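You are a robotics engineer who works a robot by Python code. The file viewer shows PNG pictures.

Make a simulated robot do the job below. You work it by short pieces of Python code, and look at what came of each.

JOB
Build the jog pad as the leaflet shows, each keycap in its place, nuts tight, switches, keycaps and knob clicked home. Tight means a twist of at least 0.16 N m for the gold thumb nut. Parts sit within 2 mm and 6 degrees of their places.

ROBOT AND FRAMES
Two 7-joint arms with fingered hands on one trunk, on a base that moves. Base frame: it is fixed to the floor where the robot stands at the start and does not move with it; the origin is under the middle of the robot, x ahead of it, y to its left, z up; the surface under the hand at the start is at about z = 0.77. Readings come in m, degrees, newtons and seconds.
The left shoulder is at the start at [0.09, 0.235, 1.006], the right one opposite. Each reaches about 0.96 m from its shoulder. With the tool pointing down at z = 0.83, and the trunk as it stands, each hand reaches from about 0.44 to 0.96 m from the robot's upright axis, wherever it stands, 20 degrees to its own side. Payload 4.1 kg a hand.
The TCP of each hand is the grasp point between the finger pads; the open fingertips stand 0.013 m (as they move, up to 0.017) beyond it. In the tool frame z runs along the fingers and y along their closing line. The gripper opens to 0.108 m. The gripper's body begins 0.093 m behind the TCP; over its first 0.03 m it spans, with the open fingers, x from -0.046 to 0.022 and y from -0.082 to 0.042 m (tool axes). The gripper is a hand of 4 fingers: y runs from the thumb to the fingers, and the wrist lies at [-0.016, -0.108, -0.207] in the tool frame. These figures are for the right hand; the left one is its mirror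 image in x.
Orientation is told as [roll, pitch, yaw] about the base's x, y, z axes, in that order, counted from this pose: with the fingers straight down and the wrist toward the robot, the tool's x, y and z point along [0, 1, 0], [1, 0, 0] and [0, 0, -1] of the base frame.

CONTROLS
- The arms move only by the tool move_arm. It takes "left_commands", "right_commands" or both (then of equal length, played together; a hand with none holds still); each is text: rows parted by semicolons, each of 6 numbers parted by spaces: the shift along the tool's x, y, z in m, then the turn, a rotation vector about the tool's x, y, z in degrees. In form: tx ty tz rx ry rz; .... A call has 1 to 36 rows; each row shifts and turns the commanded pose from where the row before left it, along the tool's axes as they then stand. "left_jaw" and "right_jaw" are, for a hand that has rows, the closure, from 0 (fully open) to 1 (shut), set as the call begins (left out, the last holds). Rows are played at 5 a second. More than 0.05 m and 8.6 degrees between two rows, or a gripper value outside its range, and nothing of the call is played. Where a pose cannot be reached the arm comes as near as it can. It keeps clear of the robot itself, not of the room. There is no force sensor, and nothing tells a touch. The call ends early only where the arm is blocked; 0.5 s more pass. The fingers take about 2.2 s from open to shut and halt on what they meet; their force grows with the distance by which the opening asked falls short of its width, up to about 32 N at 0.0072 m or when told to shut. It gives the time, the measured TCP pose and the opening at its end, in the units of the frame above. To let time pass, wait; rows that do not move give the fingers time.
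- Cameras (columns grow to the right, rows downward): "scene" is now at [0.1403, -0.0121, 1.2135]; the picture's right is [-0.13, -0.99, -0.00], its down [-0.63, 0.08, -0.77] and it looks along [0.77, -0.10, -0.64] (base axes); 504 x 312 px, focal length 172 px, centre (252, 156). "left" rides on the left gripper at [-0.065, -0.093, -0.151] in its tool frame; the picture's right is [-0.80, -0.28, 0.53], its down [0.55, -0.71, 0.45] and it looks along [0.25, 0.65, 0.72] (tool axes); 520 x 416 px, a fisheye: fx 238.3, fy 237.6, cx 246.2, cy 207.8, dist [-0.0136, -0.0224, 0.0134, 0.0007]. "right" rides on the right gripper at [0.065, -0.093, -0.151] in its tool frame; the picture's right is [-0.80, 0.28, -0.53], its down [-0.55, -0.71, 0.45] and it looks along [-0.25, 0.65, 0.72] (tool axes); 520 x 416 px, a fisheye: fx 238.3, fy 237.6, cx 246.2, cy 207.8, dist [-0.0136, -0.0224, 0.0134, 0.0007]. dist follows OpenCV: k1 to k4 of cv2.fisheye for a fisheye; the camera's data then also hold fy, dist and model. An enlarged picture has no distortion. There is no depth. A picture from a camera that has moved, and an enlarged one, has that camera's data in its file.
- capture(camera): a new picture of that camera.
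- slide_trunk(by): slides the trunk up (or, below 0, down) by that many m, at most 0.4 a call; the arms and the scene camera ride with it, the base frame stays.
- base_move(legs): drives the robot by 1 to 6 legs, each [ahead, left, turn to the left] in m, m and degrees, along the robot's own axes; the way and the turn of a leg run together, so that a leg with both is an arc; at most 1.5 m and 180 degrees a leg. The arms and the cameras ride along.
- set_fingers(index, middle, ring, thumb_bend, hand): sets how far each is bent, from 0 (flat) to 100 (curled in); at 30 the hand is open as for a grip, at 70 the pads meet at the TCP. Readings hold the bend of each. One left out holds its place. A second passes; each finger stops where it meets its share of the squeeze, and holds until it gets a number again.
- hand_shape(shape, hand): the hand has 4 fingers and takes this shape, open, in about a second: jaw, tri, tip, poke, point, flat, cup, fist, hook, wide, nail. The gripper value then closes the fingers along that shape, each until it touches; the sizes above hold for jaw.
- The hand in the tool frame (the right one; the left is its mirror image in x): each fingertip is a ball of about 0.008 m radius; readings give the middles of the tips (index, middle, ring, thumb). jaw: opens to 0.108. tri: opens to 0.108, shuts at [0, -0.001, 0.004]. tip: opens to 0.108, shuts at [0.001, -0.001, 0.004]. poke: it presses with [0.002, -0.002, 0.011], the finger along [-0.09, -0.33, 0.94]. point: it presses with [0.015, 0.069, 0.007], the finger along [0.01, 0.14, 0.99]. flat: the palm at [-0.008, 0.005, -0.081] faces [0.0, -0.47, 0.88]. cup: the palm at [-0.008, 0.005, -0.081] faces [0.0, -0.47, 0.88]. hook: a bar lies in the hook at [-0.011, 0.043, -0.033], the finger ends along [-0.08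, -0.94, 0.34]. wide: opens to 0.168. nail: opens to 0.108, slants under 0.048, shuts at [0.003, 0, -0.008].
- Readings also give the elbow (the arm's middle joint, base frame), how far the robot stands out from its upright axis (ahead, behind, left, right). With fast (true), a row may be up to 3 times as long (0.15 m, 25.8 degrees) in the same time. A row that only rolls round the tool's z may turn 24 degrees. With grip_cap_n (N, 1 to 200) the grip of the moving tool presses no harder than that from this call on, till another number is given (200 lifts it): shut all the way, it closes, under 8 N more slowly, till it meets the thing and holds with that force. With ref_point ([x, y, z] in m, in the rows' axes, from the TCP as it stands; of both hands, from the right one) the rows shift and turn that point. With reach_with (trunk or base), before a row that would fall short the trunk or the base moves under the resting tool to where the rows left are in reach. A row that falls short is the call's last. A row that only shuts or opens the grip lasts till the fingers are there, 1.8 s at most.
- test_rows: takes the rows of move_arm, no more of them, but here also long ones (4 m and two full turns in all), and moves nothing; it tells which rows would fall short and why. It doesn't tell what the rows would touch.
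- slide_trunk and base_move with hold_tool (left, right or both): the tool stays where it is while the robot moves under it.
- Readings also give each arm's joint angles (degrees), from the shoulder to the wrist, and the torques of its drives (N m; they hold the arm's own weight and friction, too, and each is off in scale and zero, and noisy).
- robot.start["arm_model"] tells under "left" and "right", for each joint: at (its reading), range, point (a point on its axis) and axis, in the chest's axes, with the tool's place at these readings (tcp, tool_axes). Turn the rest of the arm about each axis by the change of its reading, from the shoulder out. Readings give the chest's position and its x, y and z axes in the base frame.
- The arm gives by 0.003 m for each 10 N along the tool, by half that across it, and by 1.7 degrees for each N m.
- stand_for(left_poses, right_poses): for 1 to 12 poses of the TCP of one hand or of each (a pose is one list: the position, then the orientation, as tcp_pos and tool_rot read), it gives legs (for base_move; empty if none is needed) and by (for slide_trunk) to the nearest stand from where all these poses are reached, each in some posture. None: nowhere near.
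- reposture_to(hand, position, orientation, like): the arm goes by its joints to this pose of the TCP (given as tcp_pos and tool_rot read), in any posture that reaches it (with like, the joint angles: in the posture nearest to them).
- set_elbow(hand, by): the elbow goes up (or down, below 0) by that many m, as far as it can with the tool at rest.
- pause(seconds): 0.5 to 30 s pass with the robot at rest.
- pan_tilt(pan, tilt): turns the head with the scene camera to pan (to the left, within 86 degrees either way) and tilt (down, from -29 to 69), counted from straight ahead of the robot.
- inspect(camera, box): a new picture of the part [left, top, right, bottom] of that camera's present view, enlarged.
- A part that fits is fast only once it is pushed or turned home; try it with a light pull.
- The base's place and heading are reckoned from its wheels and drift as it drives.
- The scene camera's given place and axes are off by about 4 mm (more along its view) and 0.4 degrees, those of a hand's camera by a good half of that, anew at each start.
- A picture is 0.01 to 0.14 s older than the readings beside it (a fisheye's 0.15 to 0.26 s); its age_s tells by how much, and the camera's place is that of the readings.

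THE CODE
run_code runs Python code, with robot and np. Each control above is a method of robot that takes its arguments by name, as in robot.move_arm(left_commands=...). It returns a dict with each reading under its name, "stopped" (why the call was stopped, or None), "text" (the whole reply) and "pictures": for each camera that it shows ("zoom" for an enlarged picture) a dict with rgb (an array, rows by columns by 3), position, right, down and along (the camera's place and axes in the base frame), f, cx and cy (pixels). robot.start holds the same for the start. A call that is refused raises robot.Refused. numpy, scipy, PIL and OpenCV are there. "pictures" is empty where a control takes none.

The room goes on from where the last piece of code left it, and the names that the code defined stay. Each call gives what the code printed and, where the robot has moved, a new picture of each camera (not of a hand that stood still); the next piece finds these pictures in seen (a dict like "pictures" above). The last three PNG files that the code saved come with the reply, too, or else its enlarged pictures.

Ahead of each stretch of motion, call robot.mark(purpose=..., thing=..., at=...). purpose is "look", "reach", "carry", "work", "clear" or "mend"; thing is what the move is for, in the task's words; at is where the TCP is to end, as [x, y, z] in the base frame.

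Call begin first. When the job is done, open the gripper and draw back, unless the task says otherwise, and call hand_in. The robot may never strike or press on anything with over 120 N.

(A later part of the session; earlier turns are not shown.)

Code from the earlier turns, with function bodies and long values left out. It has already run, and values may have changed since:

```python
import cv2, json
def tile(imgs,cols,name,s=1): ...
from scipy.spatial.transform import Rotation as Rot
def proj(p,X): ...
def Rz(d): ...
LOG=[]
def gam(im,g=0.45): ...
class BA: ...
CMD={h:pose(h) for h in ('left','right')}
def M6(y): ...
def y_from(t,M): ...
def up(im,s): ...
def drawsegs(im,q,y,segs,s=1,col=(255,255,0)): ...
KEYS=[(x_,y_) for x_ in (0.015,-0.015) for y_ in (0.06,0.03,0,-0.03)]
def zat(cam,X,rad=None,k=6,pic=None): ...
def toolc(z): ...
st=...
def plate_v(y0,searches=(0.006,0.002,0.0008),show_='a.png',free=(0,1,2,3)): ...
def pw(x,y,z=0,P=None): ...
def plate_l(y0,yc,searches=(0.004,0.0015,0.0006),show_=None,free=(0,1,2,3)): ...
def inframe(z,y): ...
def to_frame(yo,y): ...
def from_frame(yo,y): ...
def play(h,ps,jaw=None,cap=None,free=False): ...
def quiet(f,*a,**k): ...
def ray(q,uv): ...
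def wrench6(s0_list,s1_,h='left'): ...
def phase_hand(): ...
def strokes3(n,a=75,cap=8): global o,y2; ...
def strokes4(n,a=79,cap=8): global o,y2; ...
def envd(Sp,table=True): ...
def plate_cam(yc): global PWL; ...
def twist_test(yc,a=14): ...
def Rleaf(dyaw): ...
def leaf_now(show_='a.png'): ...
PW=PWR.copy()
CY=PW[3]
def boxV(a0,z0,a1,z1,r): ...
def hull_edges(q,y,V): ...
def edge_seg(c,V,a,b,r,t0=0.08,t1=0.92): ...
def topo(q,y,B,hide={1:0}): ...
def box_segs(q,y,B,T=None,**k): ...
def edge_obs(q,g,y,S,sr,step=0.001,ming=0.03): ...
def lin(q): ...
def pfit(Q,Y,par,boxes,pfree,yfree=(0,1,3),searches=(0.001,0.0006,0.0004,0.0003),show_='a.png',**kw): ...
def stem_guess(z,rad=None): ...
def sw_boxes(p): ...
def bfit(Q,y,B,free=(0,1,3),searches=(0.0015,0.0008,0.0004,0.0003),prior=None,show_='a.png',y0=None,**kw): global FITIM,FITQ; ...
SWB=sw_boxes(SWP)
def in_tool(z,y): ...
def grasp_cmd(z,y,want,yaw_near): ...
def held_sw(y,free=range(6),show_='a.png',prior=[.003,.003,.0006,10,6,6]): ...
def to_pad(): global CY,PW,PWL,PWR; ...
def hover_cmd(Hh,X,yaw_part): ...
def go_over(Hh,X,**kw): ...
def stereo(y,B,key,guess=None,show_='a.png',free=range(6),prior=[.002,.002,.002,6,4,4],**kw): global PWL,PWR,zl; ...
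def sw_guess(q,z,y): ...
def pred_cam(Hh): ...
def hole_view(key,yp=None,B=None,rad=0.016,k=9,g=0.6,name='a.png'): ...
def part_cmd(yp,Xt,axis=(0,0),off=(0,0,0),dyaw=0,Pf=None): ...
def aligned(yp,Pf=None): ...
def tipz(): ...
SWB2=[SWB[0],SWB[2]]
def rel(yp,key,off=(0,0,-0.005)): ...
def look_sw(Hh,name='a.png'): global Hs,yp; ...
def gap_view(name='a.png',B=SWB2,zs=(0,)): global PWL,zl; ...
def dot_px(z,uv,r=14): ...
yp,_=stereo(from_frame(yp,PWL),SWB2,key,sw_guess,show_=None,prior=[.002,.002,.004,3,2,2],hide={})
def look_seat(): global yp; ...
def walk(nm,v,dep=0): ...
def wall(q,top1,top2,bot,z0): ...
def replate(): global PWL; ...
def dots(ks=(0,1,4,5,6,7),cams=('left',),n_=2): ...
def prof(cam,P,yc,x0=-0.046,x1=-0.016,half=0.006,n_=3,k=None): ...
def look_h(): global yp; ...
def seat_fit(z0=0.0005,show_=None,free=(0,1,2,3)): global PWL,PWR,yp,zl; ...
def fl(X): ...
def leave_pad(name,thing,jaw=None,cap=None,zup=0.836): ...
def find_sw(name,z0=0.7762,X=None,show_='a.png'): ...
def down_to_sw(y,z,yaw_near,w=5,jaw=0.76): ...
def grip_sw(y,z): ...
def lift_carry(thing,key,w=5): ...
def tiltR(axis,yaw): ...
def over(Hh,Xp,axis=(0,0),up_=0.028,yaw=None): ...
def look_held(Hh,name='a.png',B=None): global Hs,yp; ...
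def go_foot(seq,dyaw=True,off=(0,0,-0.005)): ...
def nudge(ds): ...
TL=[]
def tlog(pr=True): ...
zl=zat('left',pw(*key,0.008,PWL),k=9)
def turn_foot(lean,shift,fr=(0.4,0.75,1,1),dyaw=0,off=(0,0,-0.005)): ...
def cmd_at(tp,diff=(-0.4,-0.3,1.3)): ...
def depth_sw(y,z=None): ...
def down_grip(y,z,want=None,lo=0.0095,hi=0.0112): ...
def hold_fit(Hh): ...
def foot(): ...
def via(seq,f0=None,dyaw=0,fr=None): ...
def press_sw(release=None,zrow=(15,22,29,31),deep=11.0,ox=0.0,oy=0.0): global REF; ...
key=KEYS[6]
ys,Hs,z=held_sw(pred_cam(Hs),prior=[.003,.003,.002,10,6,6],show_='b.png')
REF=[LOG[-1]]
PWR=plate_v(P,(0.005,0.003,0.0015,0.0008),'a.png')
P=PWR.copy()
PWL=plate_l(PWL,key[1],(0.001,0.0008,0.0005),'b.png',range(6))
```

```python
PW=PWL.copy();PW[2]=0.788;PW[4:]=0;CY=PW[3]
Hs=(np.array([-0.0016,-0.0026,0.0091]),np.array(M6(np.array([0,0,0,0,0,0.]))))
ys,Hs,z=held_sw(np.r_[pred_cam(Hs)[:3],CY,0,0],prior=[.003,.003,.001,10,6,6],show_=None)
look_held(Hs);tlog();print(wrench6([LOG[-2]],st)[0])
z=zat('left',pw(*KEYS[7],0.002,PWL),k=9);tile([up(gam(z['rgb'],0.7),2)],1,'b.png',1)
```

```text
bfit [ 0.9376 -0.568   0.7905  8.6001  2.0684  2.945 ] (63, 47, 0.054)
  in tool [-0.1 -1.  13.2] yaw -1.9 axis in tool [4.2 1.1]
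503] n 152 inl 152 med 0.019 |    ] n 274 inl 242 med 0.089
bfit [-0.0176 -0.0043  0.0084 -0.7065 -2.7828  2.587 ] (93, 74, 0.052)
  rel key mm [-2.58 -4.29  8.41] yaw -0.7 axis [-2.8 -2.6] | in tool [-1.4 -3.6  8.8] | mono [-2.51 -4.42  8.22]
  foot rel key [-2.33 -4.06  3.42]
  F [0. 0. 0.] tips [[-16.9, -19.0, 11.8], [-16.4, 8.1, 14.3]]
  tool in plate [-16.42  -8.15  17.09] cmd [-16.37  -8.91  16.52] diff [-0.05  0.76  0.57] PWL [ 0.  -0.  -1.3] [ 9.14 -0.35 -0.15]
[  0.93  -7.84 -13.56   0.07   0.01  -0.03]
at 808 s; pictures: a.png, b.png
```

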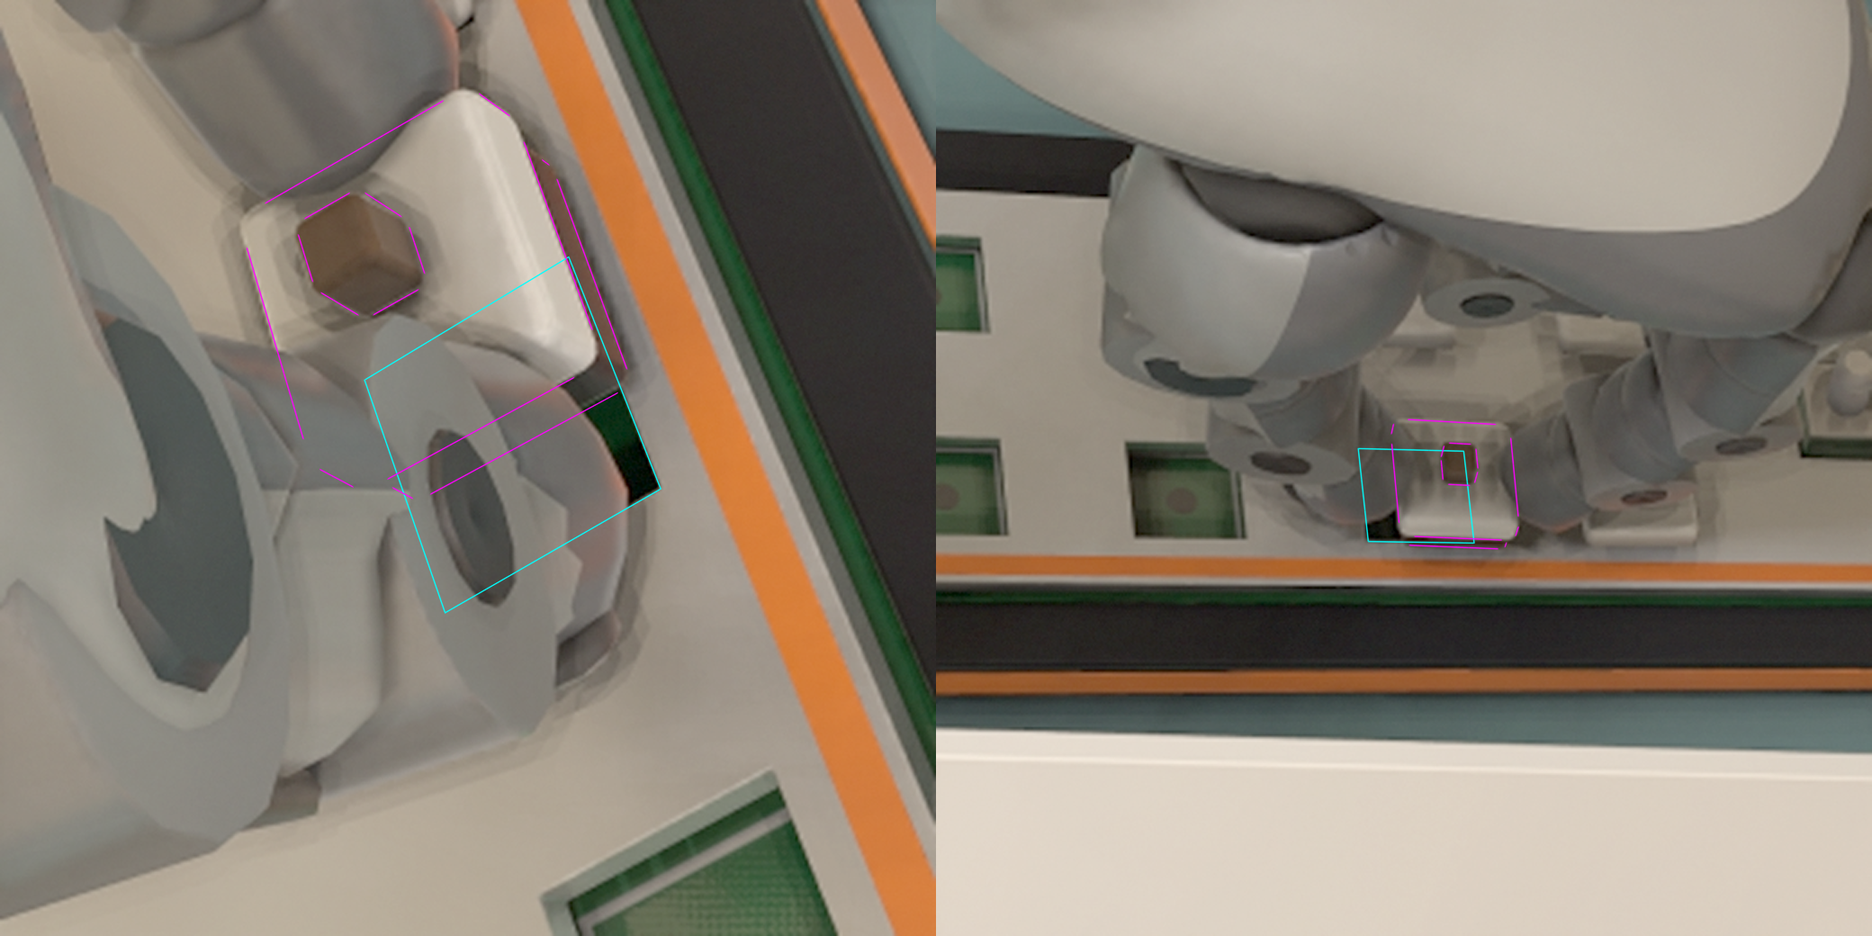

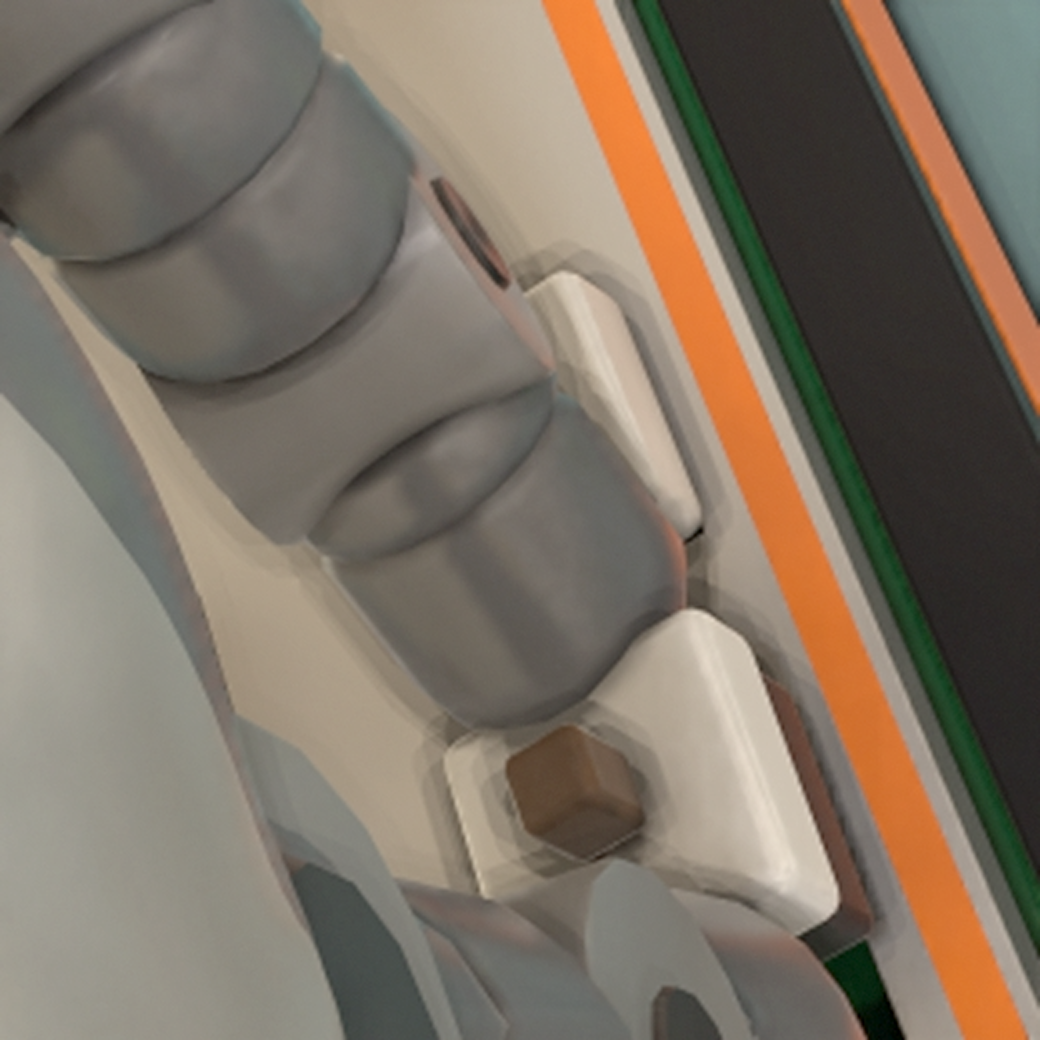

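```python
via([(-1.3,-1.8,3.6),(0.2,0.4,3.0),(0.8,1.1,2.0),(0.8,1.1,1.7)],dyaw=0.5)
look_held(Hs);tlog()
```

```text
t 810.1 stopped None base [0.2762, -0.2371, -46.9] chest [0.2809, -0.2395, 1.1945]
left [0.9401, -0.565, 0.8014] vu [ 0.3927 -0.6082  0.8014] [2.1, 1.9, -79.2] w 0.0089 q [71.4, 61.1, -101.9, 97.8, 48.5, -24.6, 48.3]
  rows 4 err mm [ 0.  -0.3 -1.4] deg [-0.2   0.13 -0.13] [66.0, 100.0, 100.0, 65.0]
812] n 159 inl 159 med 0.021 |    ] n 265 inl 242 med 0.098
bfit [-0.0144 -0.0014  0.0056 -0.2515 -2.426   2.6613] (93, 73, 0.077)
  rel key mm [ 0.63 -1.42  5.56] yaw -0.3 axis [-2.4 -2.6] | in tool [-1.2 -3.2  9.2] | mono [ 0.42 -1.14  6.1 ]
  foot rel key [ 0.84 -1.19  0.57]
  F [ 0.8 -1.5 -2.6] tips [[-13.8, -15.8, 9.4], [-13.4, 11.2, 11.9]]
  tool in plate [-13.36  -4.98  14.69] cmd [-13.24  -3.74  14.79] diff [-0.11 -1.23 -0.11] PWL [-0.24  0.85 -0.88] [ 9.08 -0.29 -0.18]
at 810 s; pictures: scene, left, a.png
```

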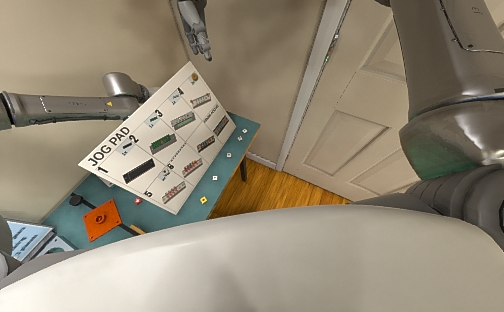

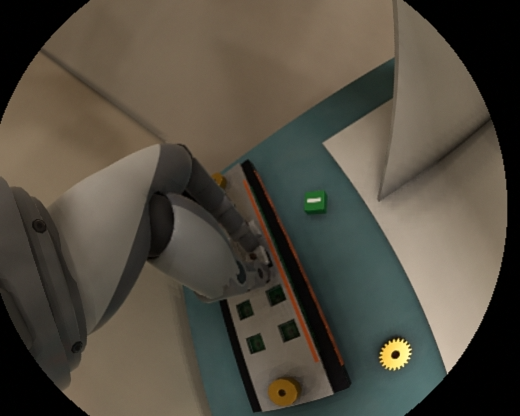

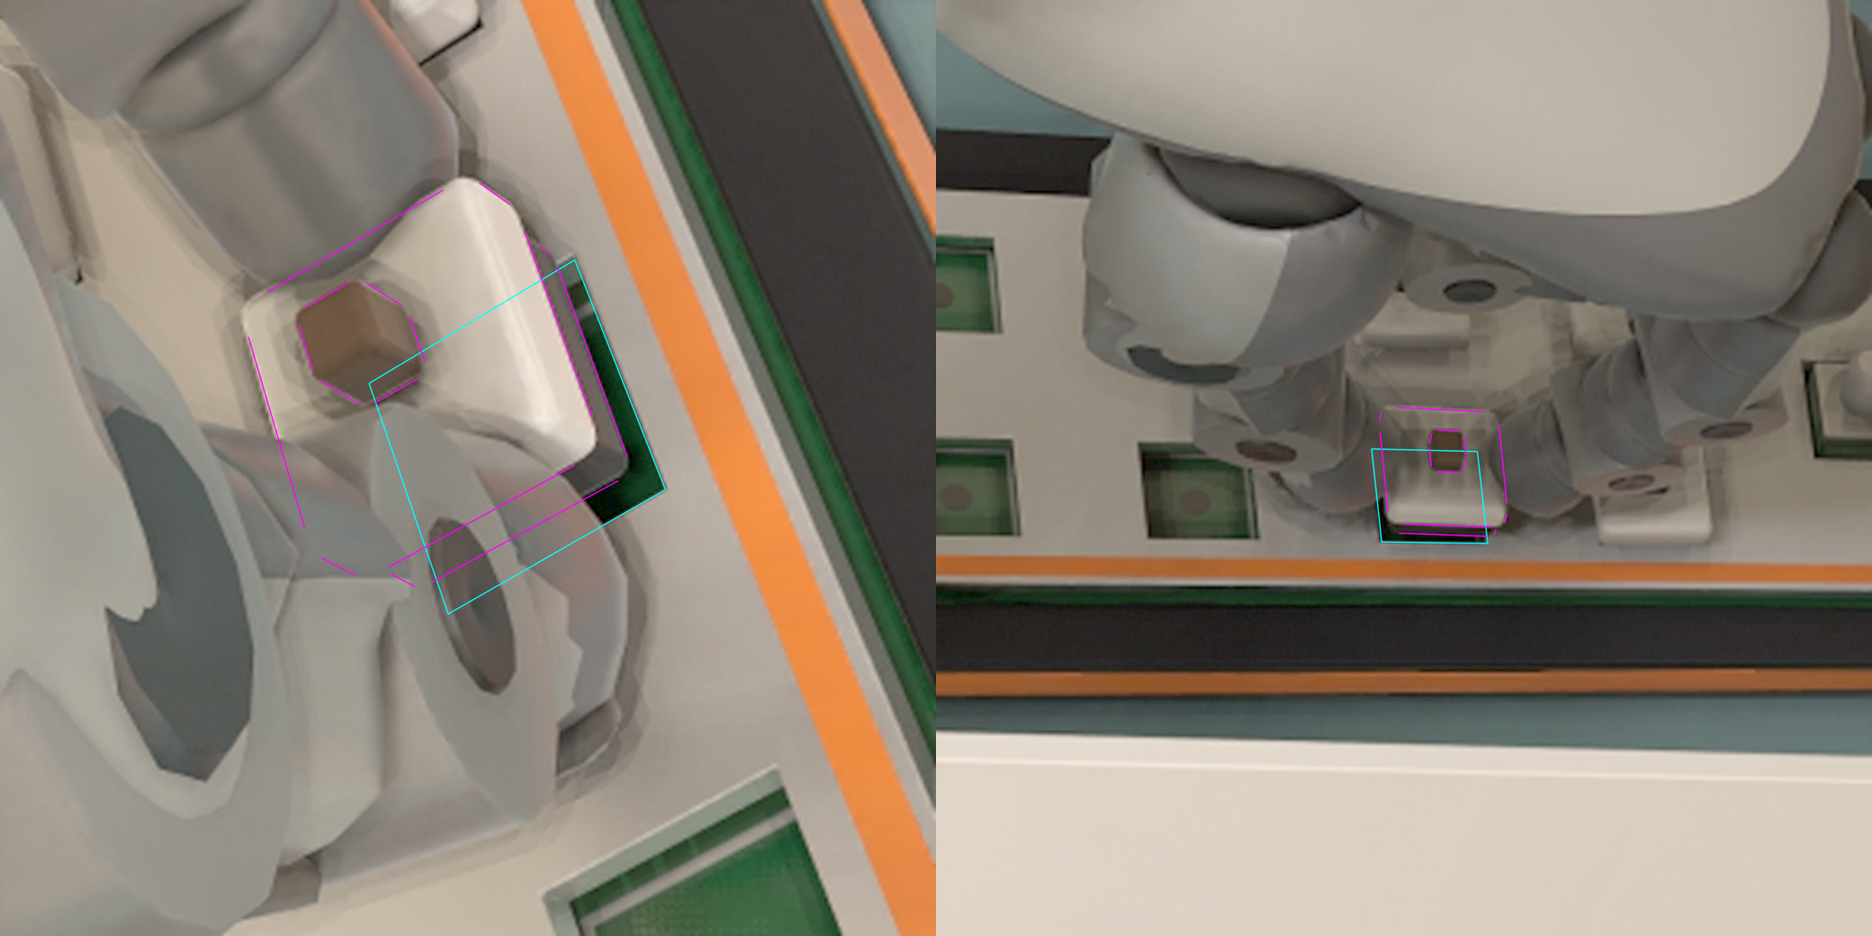

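```python
DIP=[(0.8,0.9,0.2),(0.7,0.7,-0.5),(0.2,0.2,-0.8),(-0.3,-0.3,-1.0),(-0.7,-0.7,-1.2),(-0.9,-0.9,-1.5),(-0.4,-0.4,-1.9),(-0.1,-0.1,-2.1)]
via([(0.8,0,1.2),(0.8,0.9,1.0)]+DIP,f0=(0.75,-1.1,0.8))
look_held(Hs);tlog()
```

```text
t 812.3 stopped None base [0.2762, -0.2371, -46.9] chest [0.2805, -0.2391, 1.1946]
left [0.9391, -0.5633, 0.8017] vu [ 0.3918 -0.6064  0.8017] [2.2, 1.7, -79.0] w 0.0093 q [71.0, 61.1, -101.5, 97.8, 47.8, -24.7, 48.6]
  rows 10 err mm [0.  0.6 1.8] deg [-0.38 -0.01  0.07] [66.0, 100.0, 100.0, 65.0]
077] n 154 inl 154 med 0.022 |    ] n 267 inl 235 med 0.101
bfit [-0.0156 -0.0006  0.0048  0.4623 -2.8474  4.5531] (95, 71, 0.079)
  rel key mm [-0.63 -0.63  4.83] yaw 0.5 axis [-2.8 -4.6] | in tool [-1.1 -3.7  9. ] | mono [-0.87 -0.25  5.45]
  foot rel key [-0.38 -0.23 -0.15]
  F [-0.5 -0.9  2.3] tips [[-15.1, -15.5, 8.4], [-14.8, 11.6, 11.0]]
  tool in plate [-14.67  -4.63  13.77] cmd [-14.09  -2.74  11.89] diff [-0.58 -1.89  1.87] PWL [0.21 0.91 0.09] [ 9.02 -0.36 -0.31]
at 812 s; pictures: scene, a.png
```

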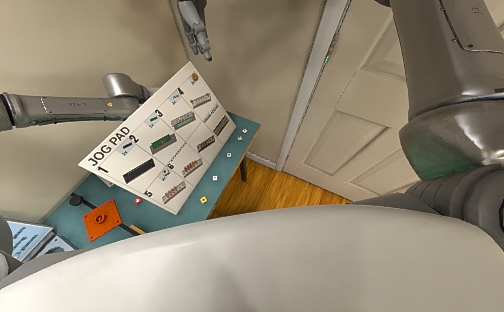

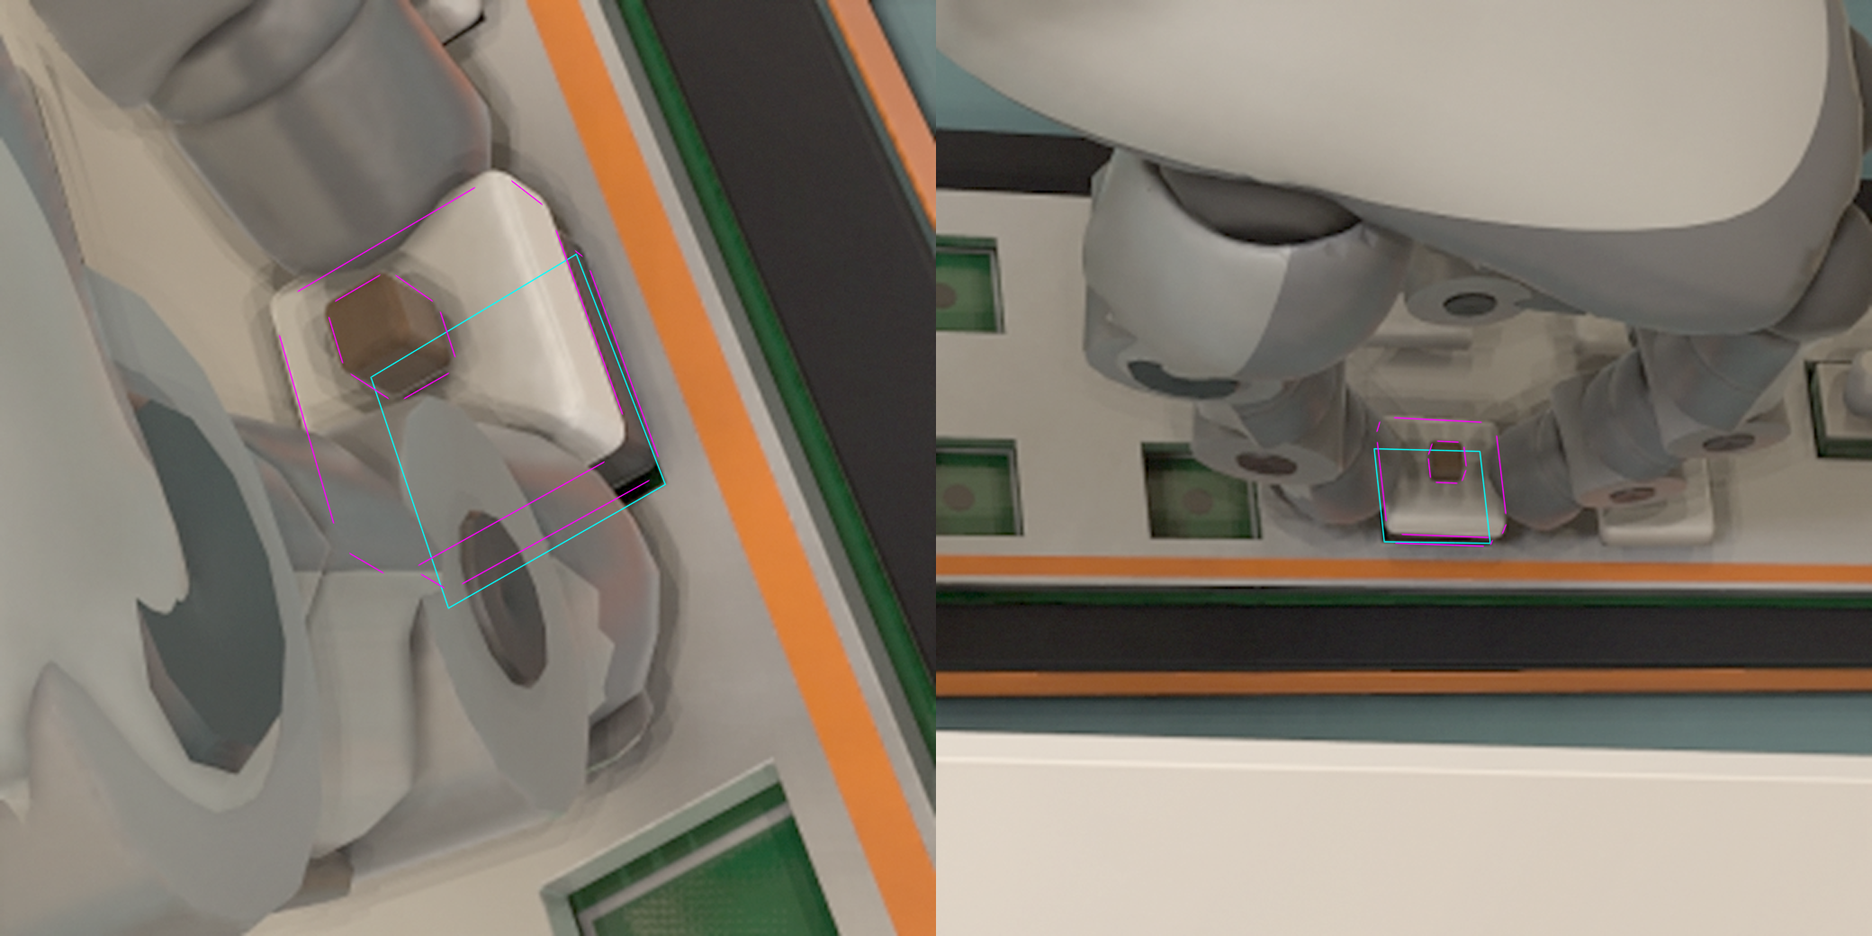

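```python
def rim(name='a.png',fit=True):
    z=zat('left',pw(key[0]-0.006,key[1],0.0,PWL),k=9);q=inframe(z,PWL);a=up(gam(z['rgb'],0.5),4);b=a.copy();h=0.0071
    S=[((key[0]+a_*h,key[1]+b_*h,0),(key[0]+c*h,key[1]+d*h,0),1) for a_,b_,c,d in ((1,1,1,-1),(1,-1,-1,-1),(-1,-1,-1,1),(-1,1,1,1))]
    drawsegs(b,q,np.zeros(6),S,4,(0,255,255))
    if fit: drawsegs(b,q,yp,box_segs(q,yp,SWB,hide={1:0}),4,(255,0,255))
    c=np.array(a.shape[:2])//2;tile([x[c[0]-550:c[0]+400,c[1]-550:c[1]+300] for x in (a,b)],2,name,1)
def refit(B=SWB,**kw):
    global yp,zl
    zl=zat('left',pw(*key,0.007,PWL),k=9);q=inframe(zl,PWL);best=None
    for dz in (-0.0004,0,0.0004):
        y=yp.copy();y[:3]+=(q['position']-y[:3])/q['position'][2]*dz;y=sw_guess(q,zl,y)
        y=quiet(bfit,[q],y,B,free=range(6),prior=[.002,.002,.001,5,4,4],searches=(0.0008,0.0005,0.0004,0.0003),show_=None,**kw)[0]
        print(np.round((y[:3]+M6(y)@[0,0,-0.005]-[*key,0])*1000,2),np.round(y[3:],1),FITQ)
        if best is None or FITQ[2]<best[0]: best=(FITQ[2],y)
    yp=best[1]
refit();rim()
```

```text
[-0.52 -0.76  0.08] [-0.7 -2.3  2.3] (65, 50, 0.023)
[-0.54 -0.75  0.13] [-0.7 -2.3  2.2] (65, 49, 0.02)
[-0.59 -0.63  0.26] [-0.7 -2.3  2.4] (65, 50, 0.016)
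at 812 s; pictures: a.png
```

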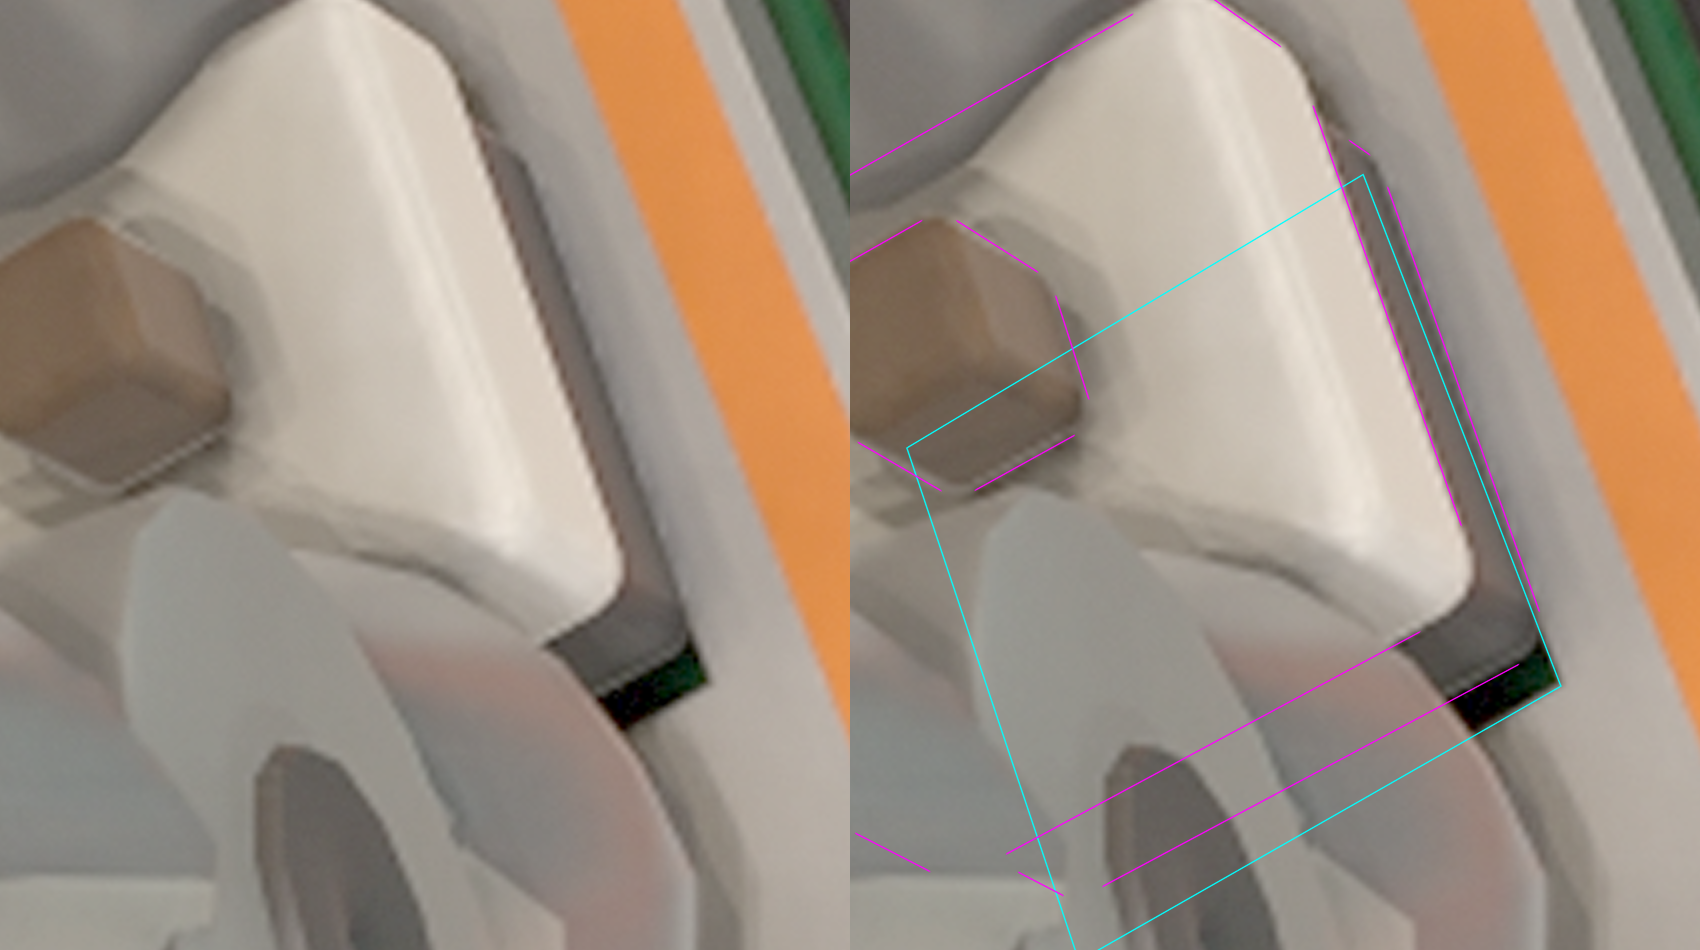

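```python
def look2(B=SWB,dz=None):
    """plate in the left camera, the held switch by the left camera with its depth from the right one"""
    global yp,zl,PWL,PWR,Hs
    P=PWL.copy();P[4:]=0;P=quiet(plate_l,P,key[1],(0.004,0.0015,0.001))[0];PWL,t1=quiet(plate_l,P,key[1],(0.001,0.0008,0.0005),None,range(6))
    PWR,t2=quiet(plate_v,PWR.copy(),(0.003,0.0015,0.0008),None)
    zl=zat('left',pw(*key,0.007,PWL),k=9);pt,Rt_=toolc(zl);y=to_frame(y_from(pt+Rt_@Hs[0],Rt_@Hs[1]),PWL);q=inframe(zl,PWL);y=sw_guess(q,zl,y)
    y=quiet(bfit,[q],y,B,free=range(6),prior=[.002,.002,.0004,5,3,3],searches=(0.0008,0.0005,0.0004,0.0003),show_=None)[0];fq=FITQ
    zr=zat('right',pw(*y[:3],PWR),k=12);qr=inframe(zr,PWR);yr=quiet(bfit,[qr],y,SWB2,free=(0,1),searches=(0.001,0.0006,0.0004),show_=None,hide={})[0]
    a=(q['position']-y[:3]);a/=a[2];b=(qr['position']-y[:3]);b/=b[2];dzr=(yr[1]-y[1])/(a[1]-b[1])
    y2=y.copy();y2[:3]+=a*dzr*0.4;yp=y2;P_,M,_=in_tool(zl,from_frame(yp,PWL));Hs=(P_,M);f=lambda v:np.round((v[:3]+M6(v)@[0,0,-0.005]-[*key,0])*1000,2)
    print('  foot',f(yp),'yaw %.1f'%((yp[3]+45)%90-45),'axis',np.round(np.degrees(M6(yp)[:2,2]),1),'| mono',f(y),fq,'right dx,dy',np.round((yr-y)[:2]*1000,2),'dz %.2f'%(dzr*1000),'in tool',np.round(P_*1000,1),t1.strip()[-24:])
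    print('  F',np.round(wrench6(REF,st)[0][:3],1),'tips',tipz().tolist());tlog();rim()
tlog(False)
turn_foot((0,3.4),(0.7,-1.0,3.0),fr=(0.5,0.85,1,1))
Hs=(np.array([-0.0013,-0.0033,0.0089]),Hs[1]);look2()
```

```text
t 813.1 stopped None base [0.2762, -0.2371, -46.9] chest [0.2808, -0.2394, 1.1945]
left [0.9393, -0.5643, 0.802] vu [ 0.3919 -0.6074  0.802 ] [2.0, -1.0, -79.1] w 0.0093 q [67.7, 62.2, -98.3, 98.4, 42.8, -23.6, 51.0]
  rows 4 err mm [-0.5 -0.4 -1.1] deg [ 0.28  0.22 -0.03] [66.0, 100.0, 100.0, 65.0]
  foot [-0.94 -0.92  0.55] yaw -0.1 axis [-2.  -0.2] | mono [-0.97 -0.89  0.61] (67, 52, 0.02) right dx,dy [-0.07 -0.08] dz -0.16 in tool [-1.4 -3.2  8.8]  n 154 inl 154 med 0.019
  F [ 0.8 -1.5 -2.4] tips [[-15.3, -15.0, 9.5], [-15.0, 12.1, 10.9]]
  tool in plate [-14.91  -4.    14.4 ] cmd [-13.39  -2.94  15.11] diff [-1.52 -1.06 -0.71] PWL [ 0.27  0.95 -0.29] [ 9.03 -0.06 -0.57]
at 813 s; pictures: scene, a.png
```

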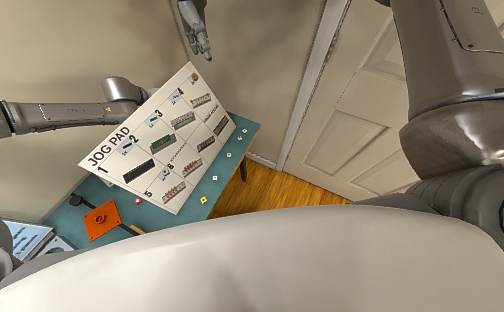

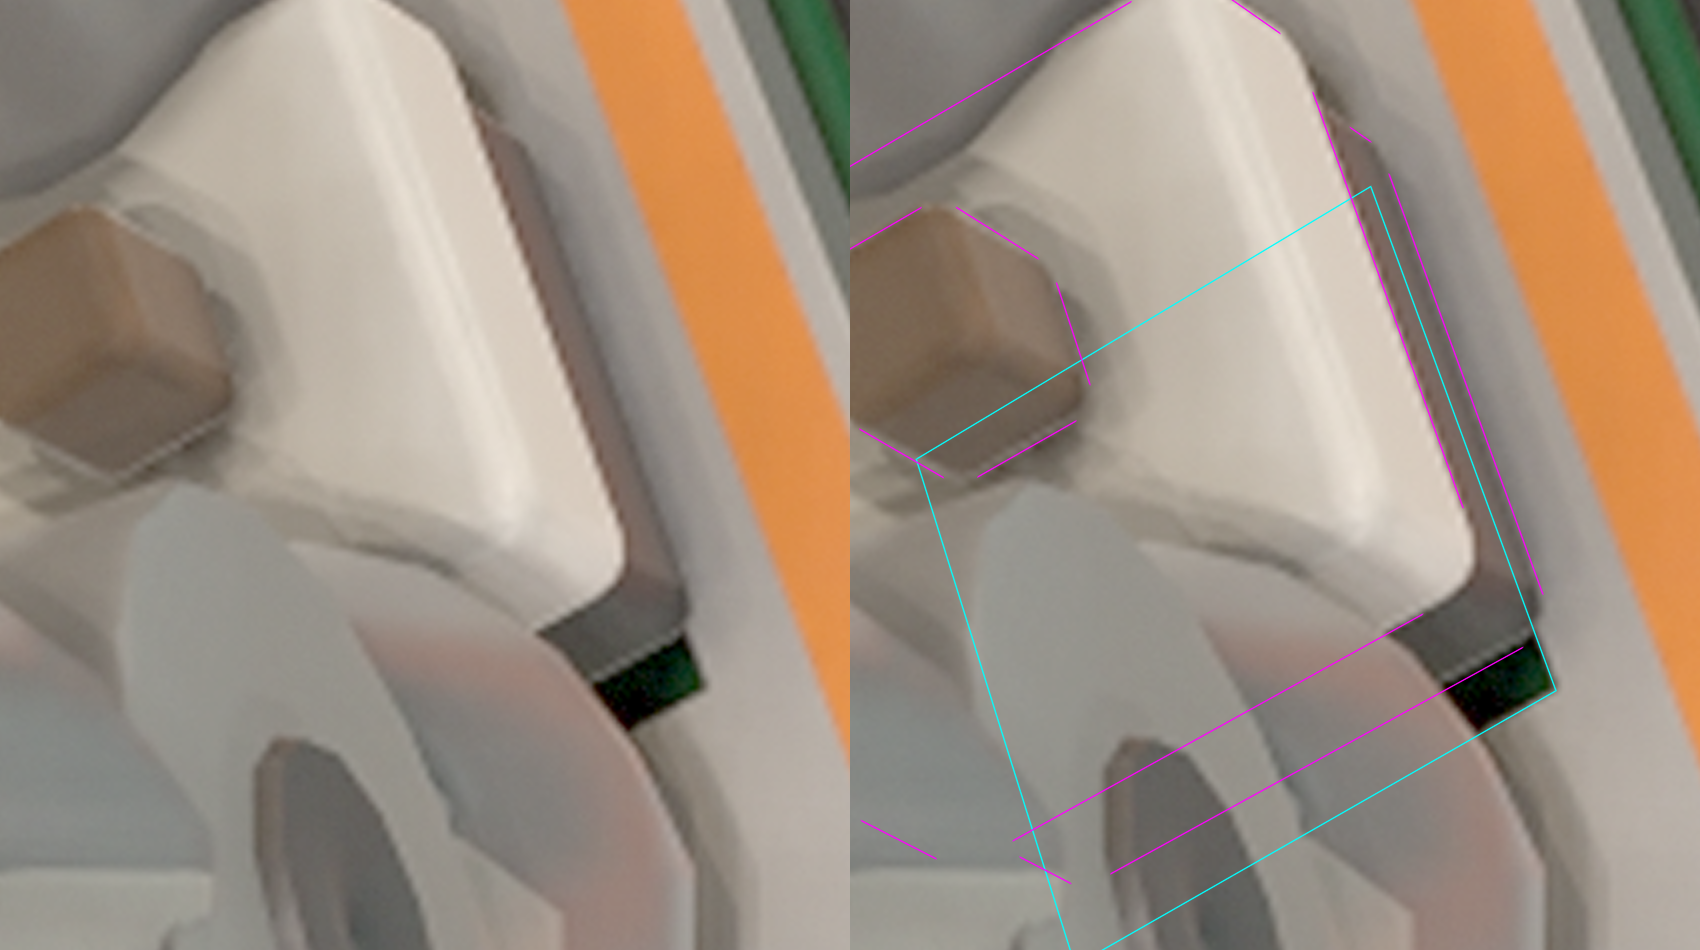

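```python
def via2(seq,lean=(0,0),dyaw=0,nr=2,f0=None):
    t=TL[-1];Mm=Rz(CY);p0,R0=CMD['left'];Xf=p0+Mm@(t['yp'][:3]+M6(t['yp'])@[0,0,-0.005]-t['tp']);rv=Rot.from_matrix(Rz(dyaw)@tiltR(lean,CY)).as_rotvec();f0=foot() if f0 is None else np.array(f0,float);ps=[]
    for i,d in enumerate(seq): D=Rot.from_rotvec(rv*min(1,(i+1)/nr)).as_matrix();ps.append((Xf+D@(p0-Xf)+Mm@(np.array(d)-f0)/1000,D@R0))
    return play('left',ps)
via2([(-0.1,-0.7,1.0),(0.6,-0.6,0.9),(0.6,-0.6,0.7)],lean=(0,1.2))
look2()
```

```text
t 813.8 stopped None base [0.2762, -0.2371, -46.9] chest [0.281, -0.239, 1.1946]
left [0.9395, -0.5635, 0.8016] vu [ 0.3922 -0.6066  0.8016] [2.4, -2.1, -79.1] w 0.0108 q [66.0, 62.8, -96.6, 98.7, 40.0, -23.5, 52.0]
  rows 3 err mm [-1.7 -0.4 -1.7] deg [ 0.46 -0.2  -0.02] [65.0, 100.0, 100.0, 64.0]
  foot [-6.56 11.82  0.57] yaw -0.3 axis [-0.3  1.3] | mono [-4.2   8.82 -5.24] (30, 25, 0.018) right dx,dy [-1205.16     6.53] dz 14.52 in tool [ -8.  -16.3   9.6] ] n 162 inl 162 med 0.02
  F [ 0.6  0.3 -0. ] tips [[-13.1, -16.1, 11.5], [-13.9, 11.2, 12.3]]
  tool in plate [-13.41  -3.79  15.97] cmd [-11.85  -2.32  15.32] diff [-1.57 -1.47  0.65] PWL [ 0.81  0.36 -1.74] [ 9.05 -0.38 -0.3 ]
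at 814 s; pictures: scene, a.png
```

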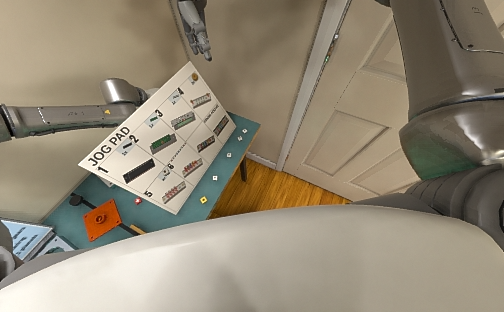

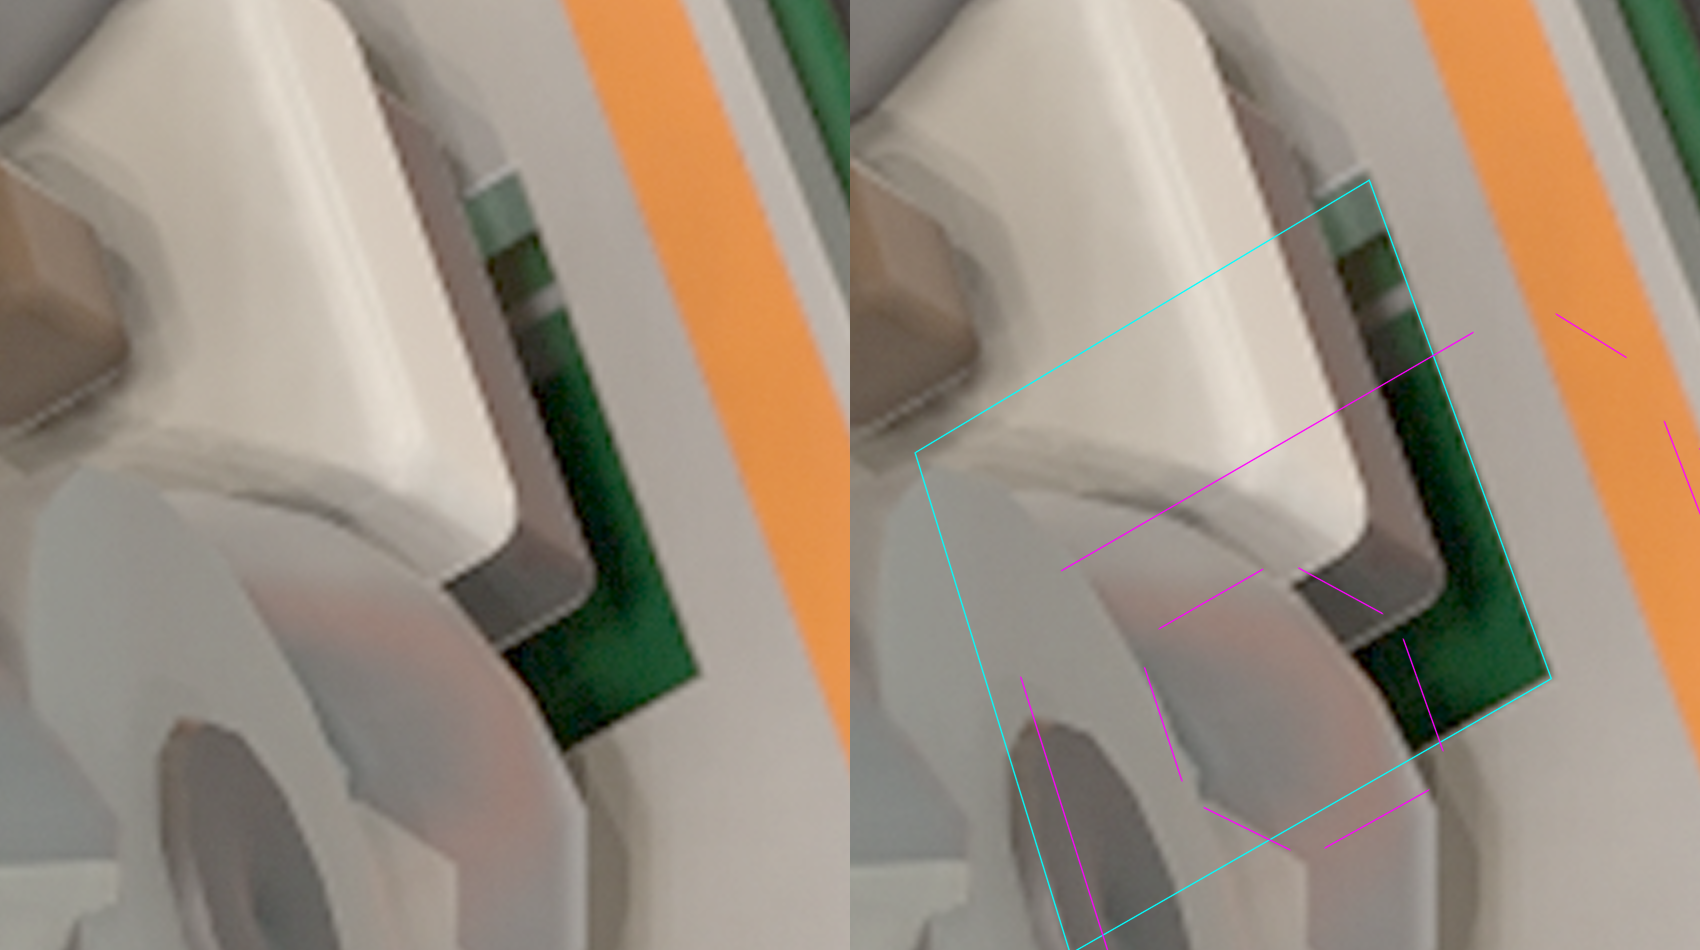

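```python
_swg=sw_guess
def sw_guess(q,z,y,lim=0.003):
    S_=y[:3]+M6(y)@[0,0,0.0087];uv=proj(q,S_[None])[0];sc=q['f']/np.linalg.norm(S_-q['position'])
    im=cv2.GaussianBlur(z['rgb'].astype(np.float32),(0,0),1.5);r,g,b=im[...,0],im[...,1],im[...,2];m=((r>1.18*g)&(r<1.9*g)&(g>1.05*b)&(r<0.62*np.percentile(r,99.7))&(r>25)).astype(np.uint8)
    n,lab,stt,cen=cv2.connectedComponentsWithStats(m);c=[i for i in range(1,n) if stt[i,4]>0.3*(0.004*sc)**2 and np.linalg.norm(cen[i]-uv)<lim*sc]
    if not c: return y.copy()
    i=min(c,key=lambda i:np.linalg.norm(cen[i]-uv));y=y.copy();o_,d=ray(q,*cen[i]);y[:3]+=o_+d*((S_-o_)@d)-S_;return y
t=TL[-2];Hs=(t['Rp'].T@(t['yp'][:3]-t['tp']),t['Rp'].T@M6(t['yp']));TL.pop();look2()
```

```text
foot [ 0.53 -1.4   2.59] yaw 0.3 axis [-2.6 -0.9] | mono [ 0.53 -1.41  2.58] (57, 42, 0.021) right dx,dy [-0.11  0.01] dz 0.03 in tool [-1.5 -2.6  8.3] ] n 162 inl 162 med 0.02
  F [ 0.6  0.3 -0. ] tips [[-13.1, -16.1, 11.5], [-13.9, 11.2, 12.3]]
  tool in plate [-13.41  -3.79  15.97] cmd [-11.85  -2.32  15.32] diff [-1.57 -1.47  0.65] PWL [ 0.81  0.36 -1.74] [ 9.05 -0.38 -0.3 ]
at 814 s; pictures: a.png
```

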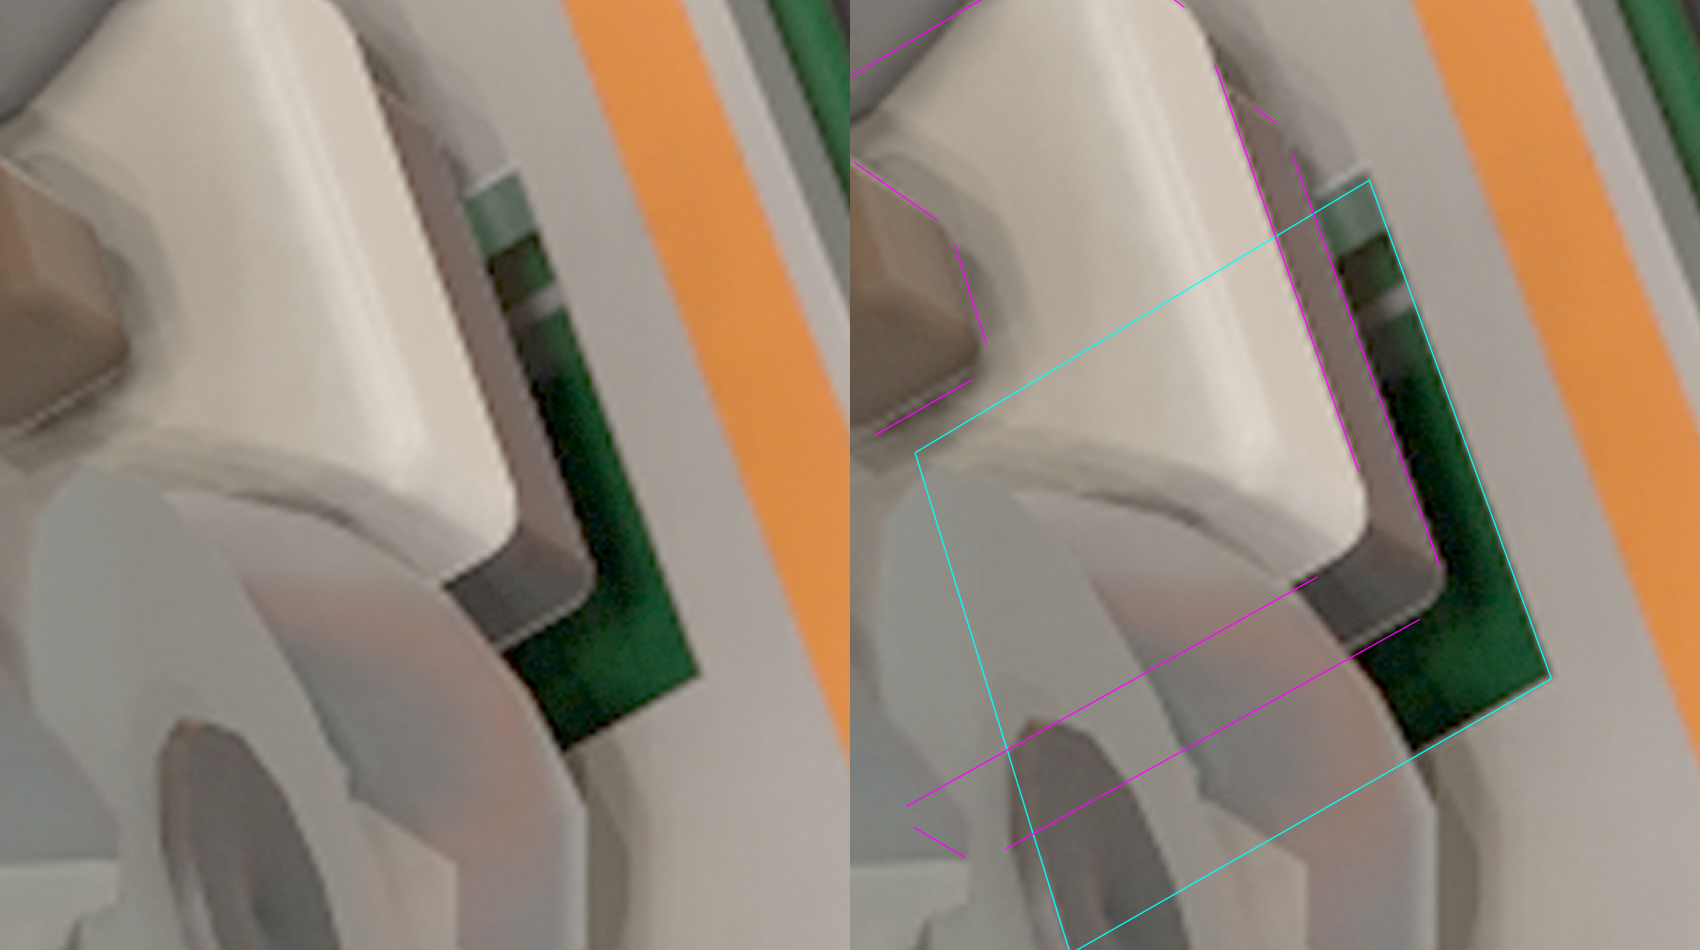

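```python
via([(0.7,-0.3,2.2),(0.7,0.7,1.6),(0.7,0.9,1.1)])
look2()
```

```text
t 814.7 stopped None base [0.2762, -0.2371, -46.9] chest [0.2809, -0.2393, 1.1945]
left [0.9414, -0.5612, 0.8011] vu [ 0.3943 -0.6045  0.8011] [2.4, -2.1, -79.1] w 0.0108 q [65.8, 62.9, -96.6, 98.6, 39.8, -23.3, 52.0]
  rows 3 err mm [ 0.4 -0.4 -0.7] deg [ 0.46 -0.2  -0.02] [65.0, 100.0, 100.0, 64.0]
  foot [1.58 0.65 0.59] yaw 0.2 axis [-2.7 -0.9] | mono [1.51 0.75 0.76] (55, 42, 0.013) right dx,dy [-0.05 -0.22] dz -0.41 in tool [-1.4 -2.6  8.3]  n 163 inl 163 med 0.028
  F [ 0.7 -1.2 -1.8] tips [[-12.2, -14.0, 9.7], [-12.9, 13.3, 10.3]]
  tool in plate [-12.43  -1.66  14.06] cmd [-11.68  -0.02  13.84] diff [-0.76 -1.64  0.23] PWL [ 1.53  0.86 -1.27] [ 9.04 -0.22 -0.14]
at 815 s; pictures: scene, a.png
```

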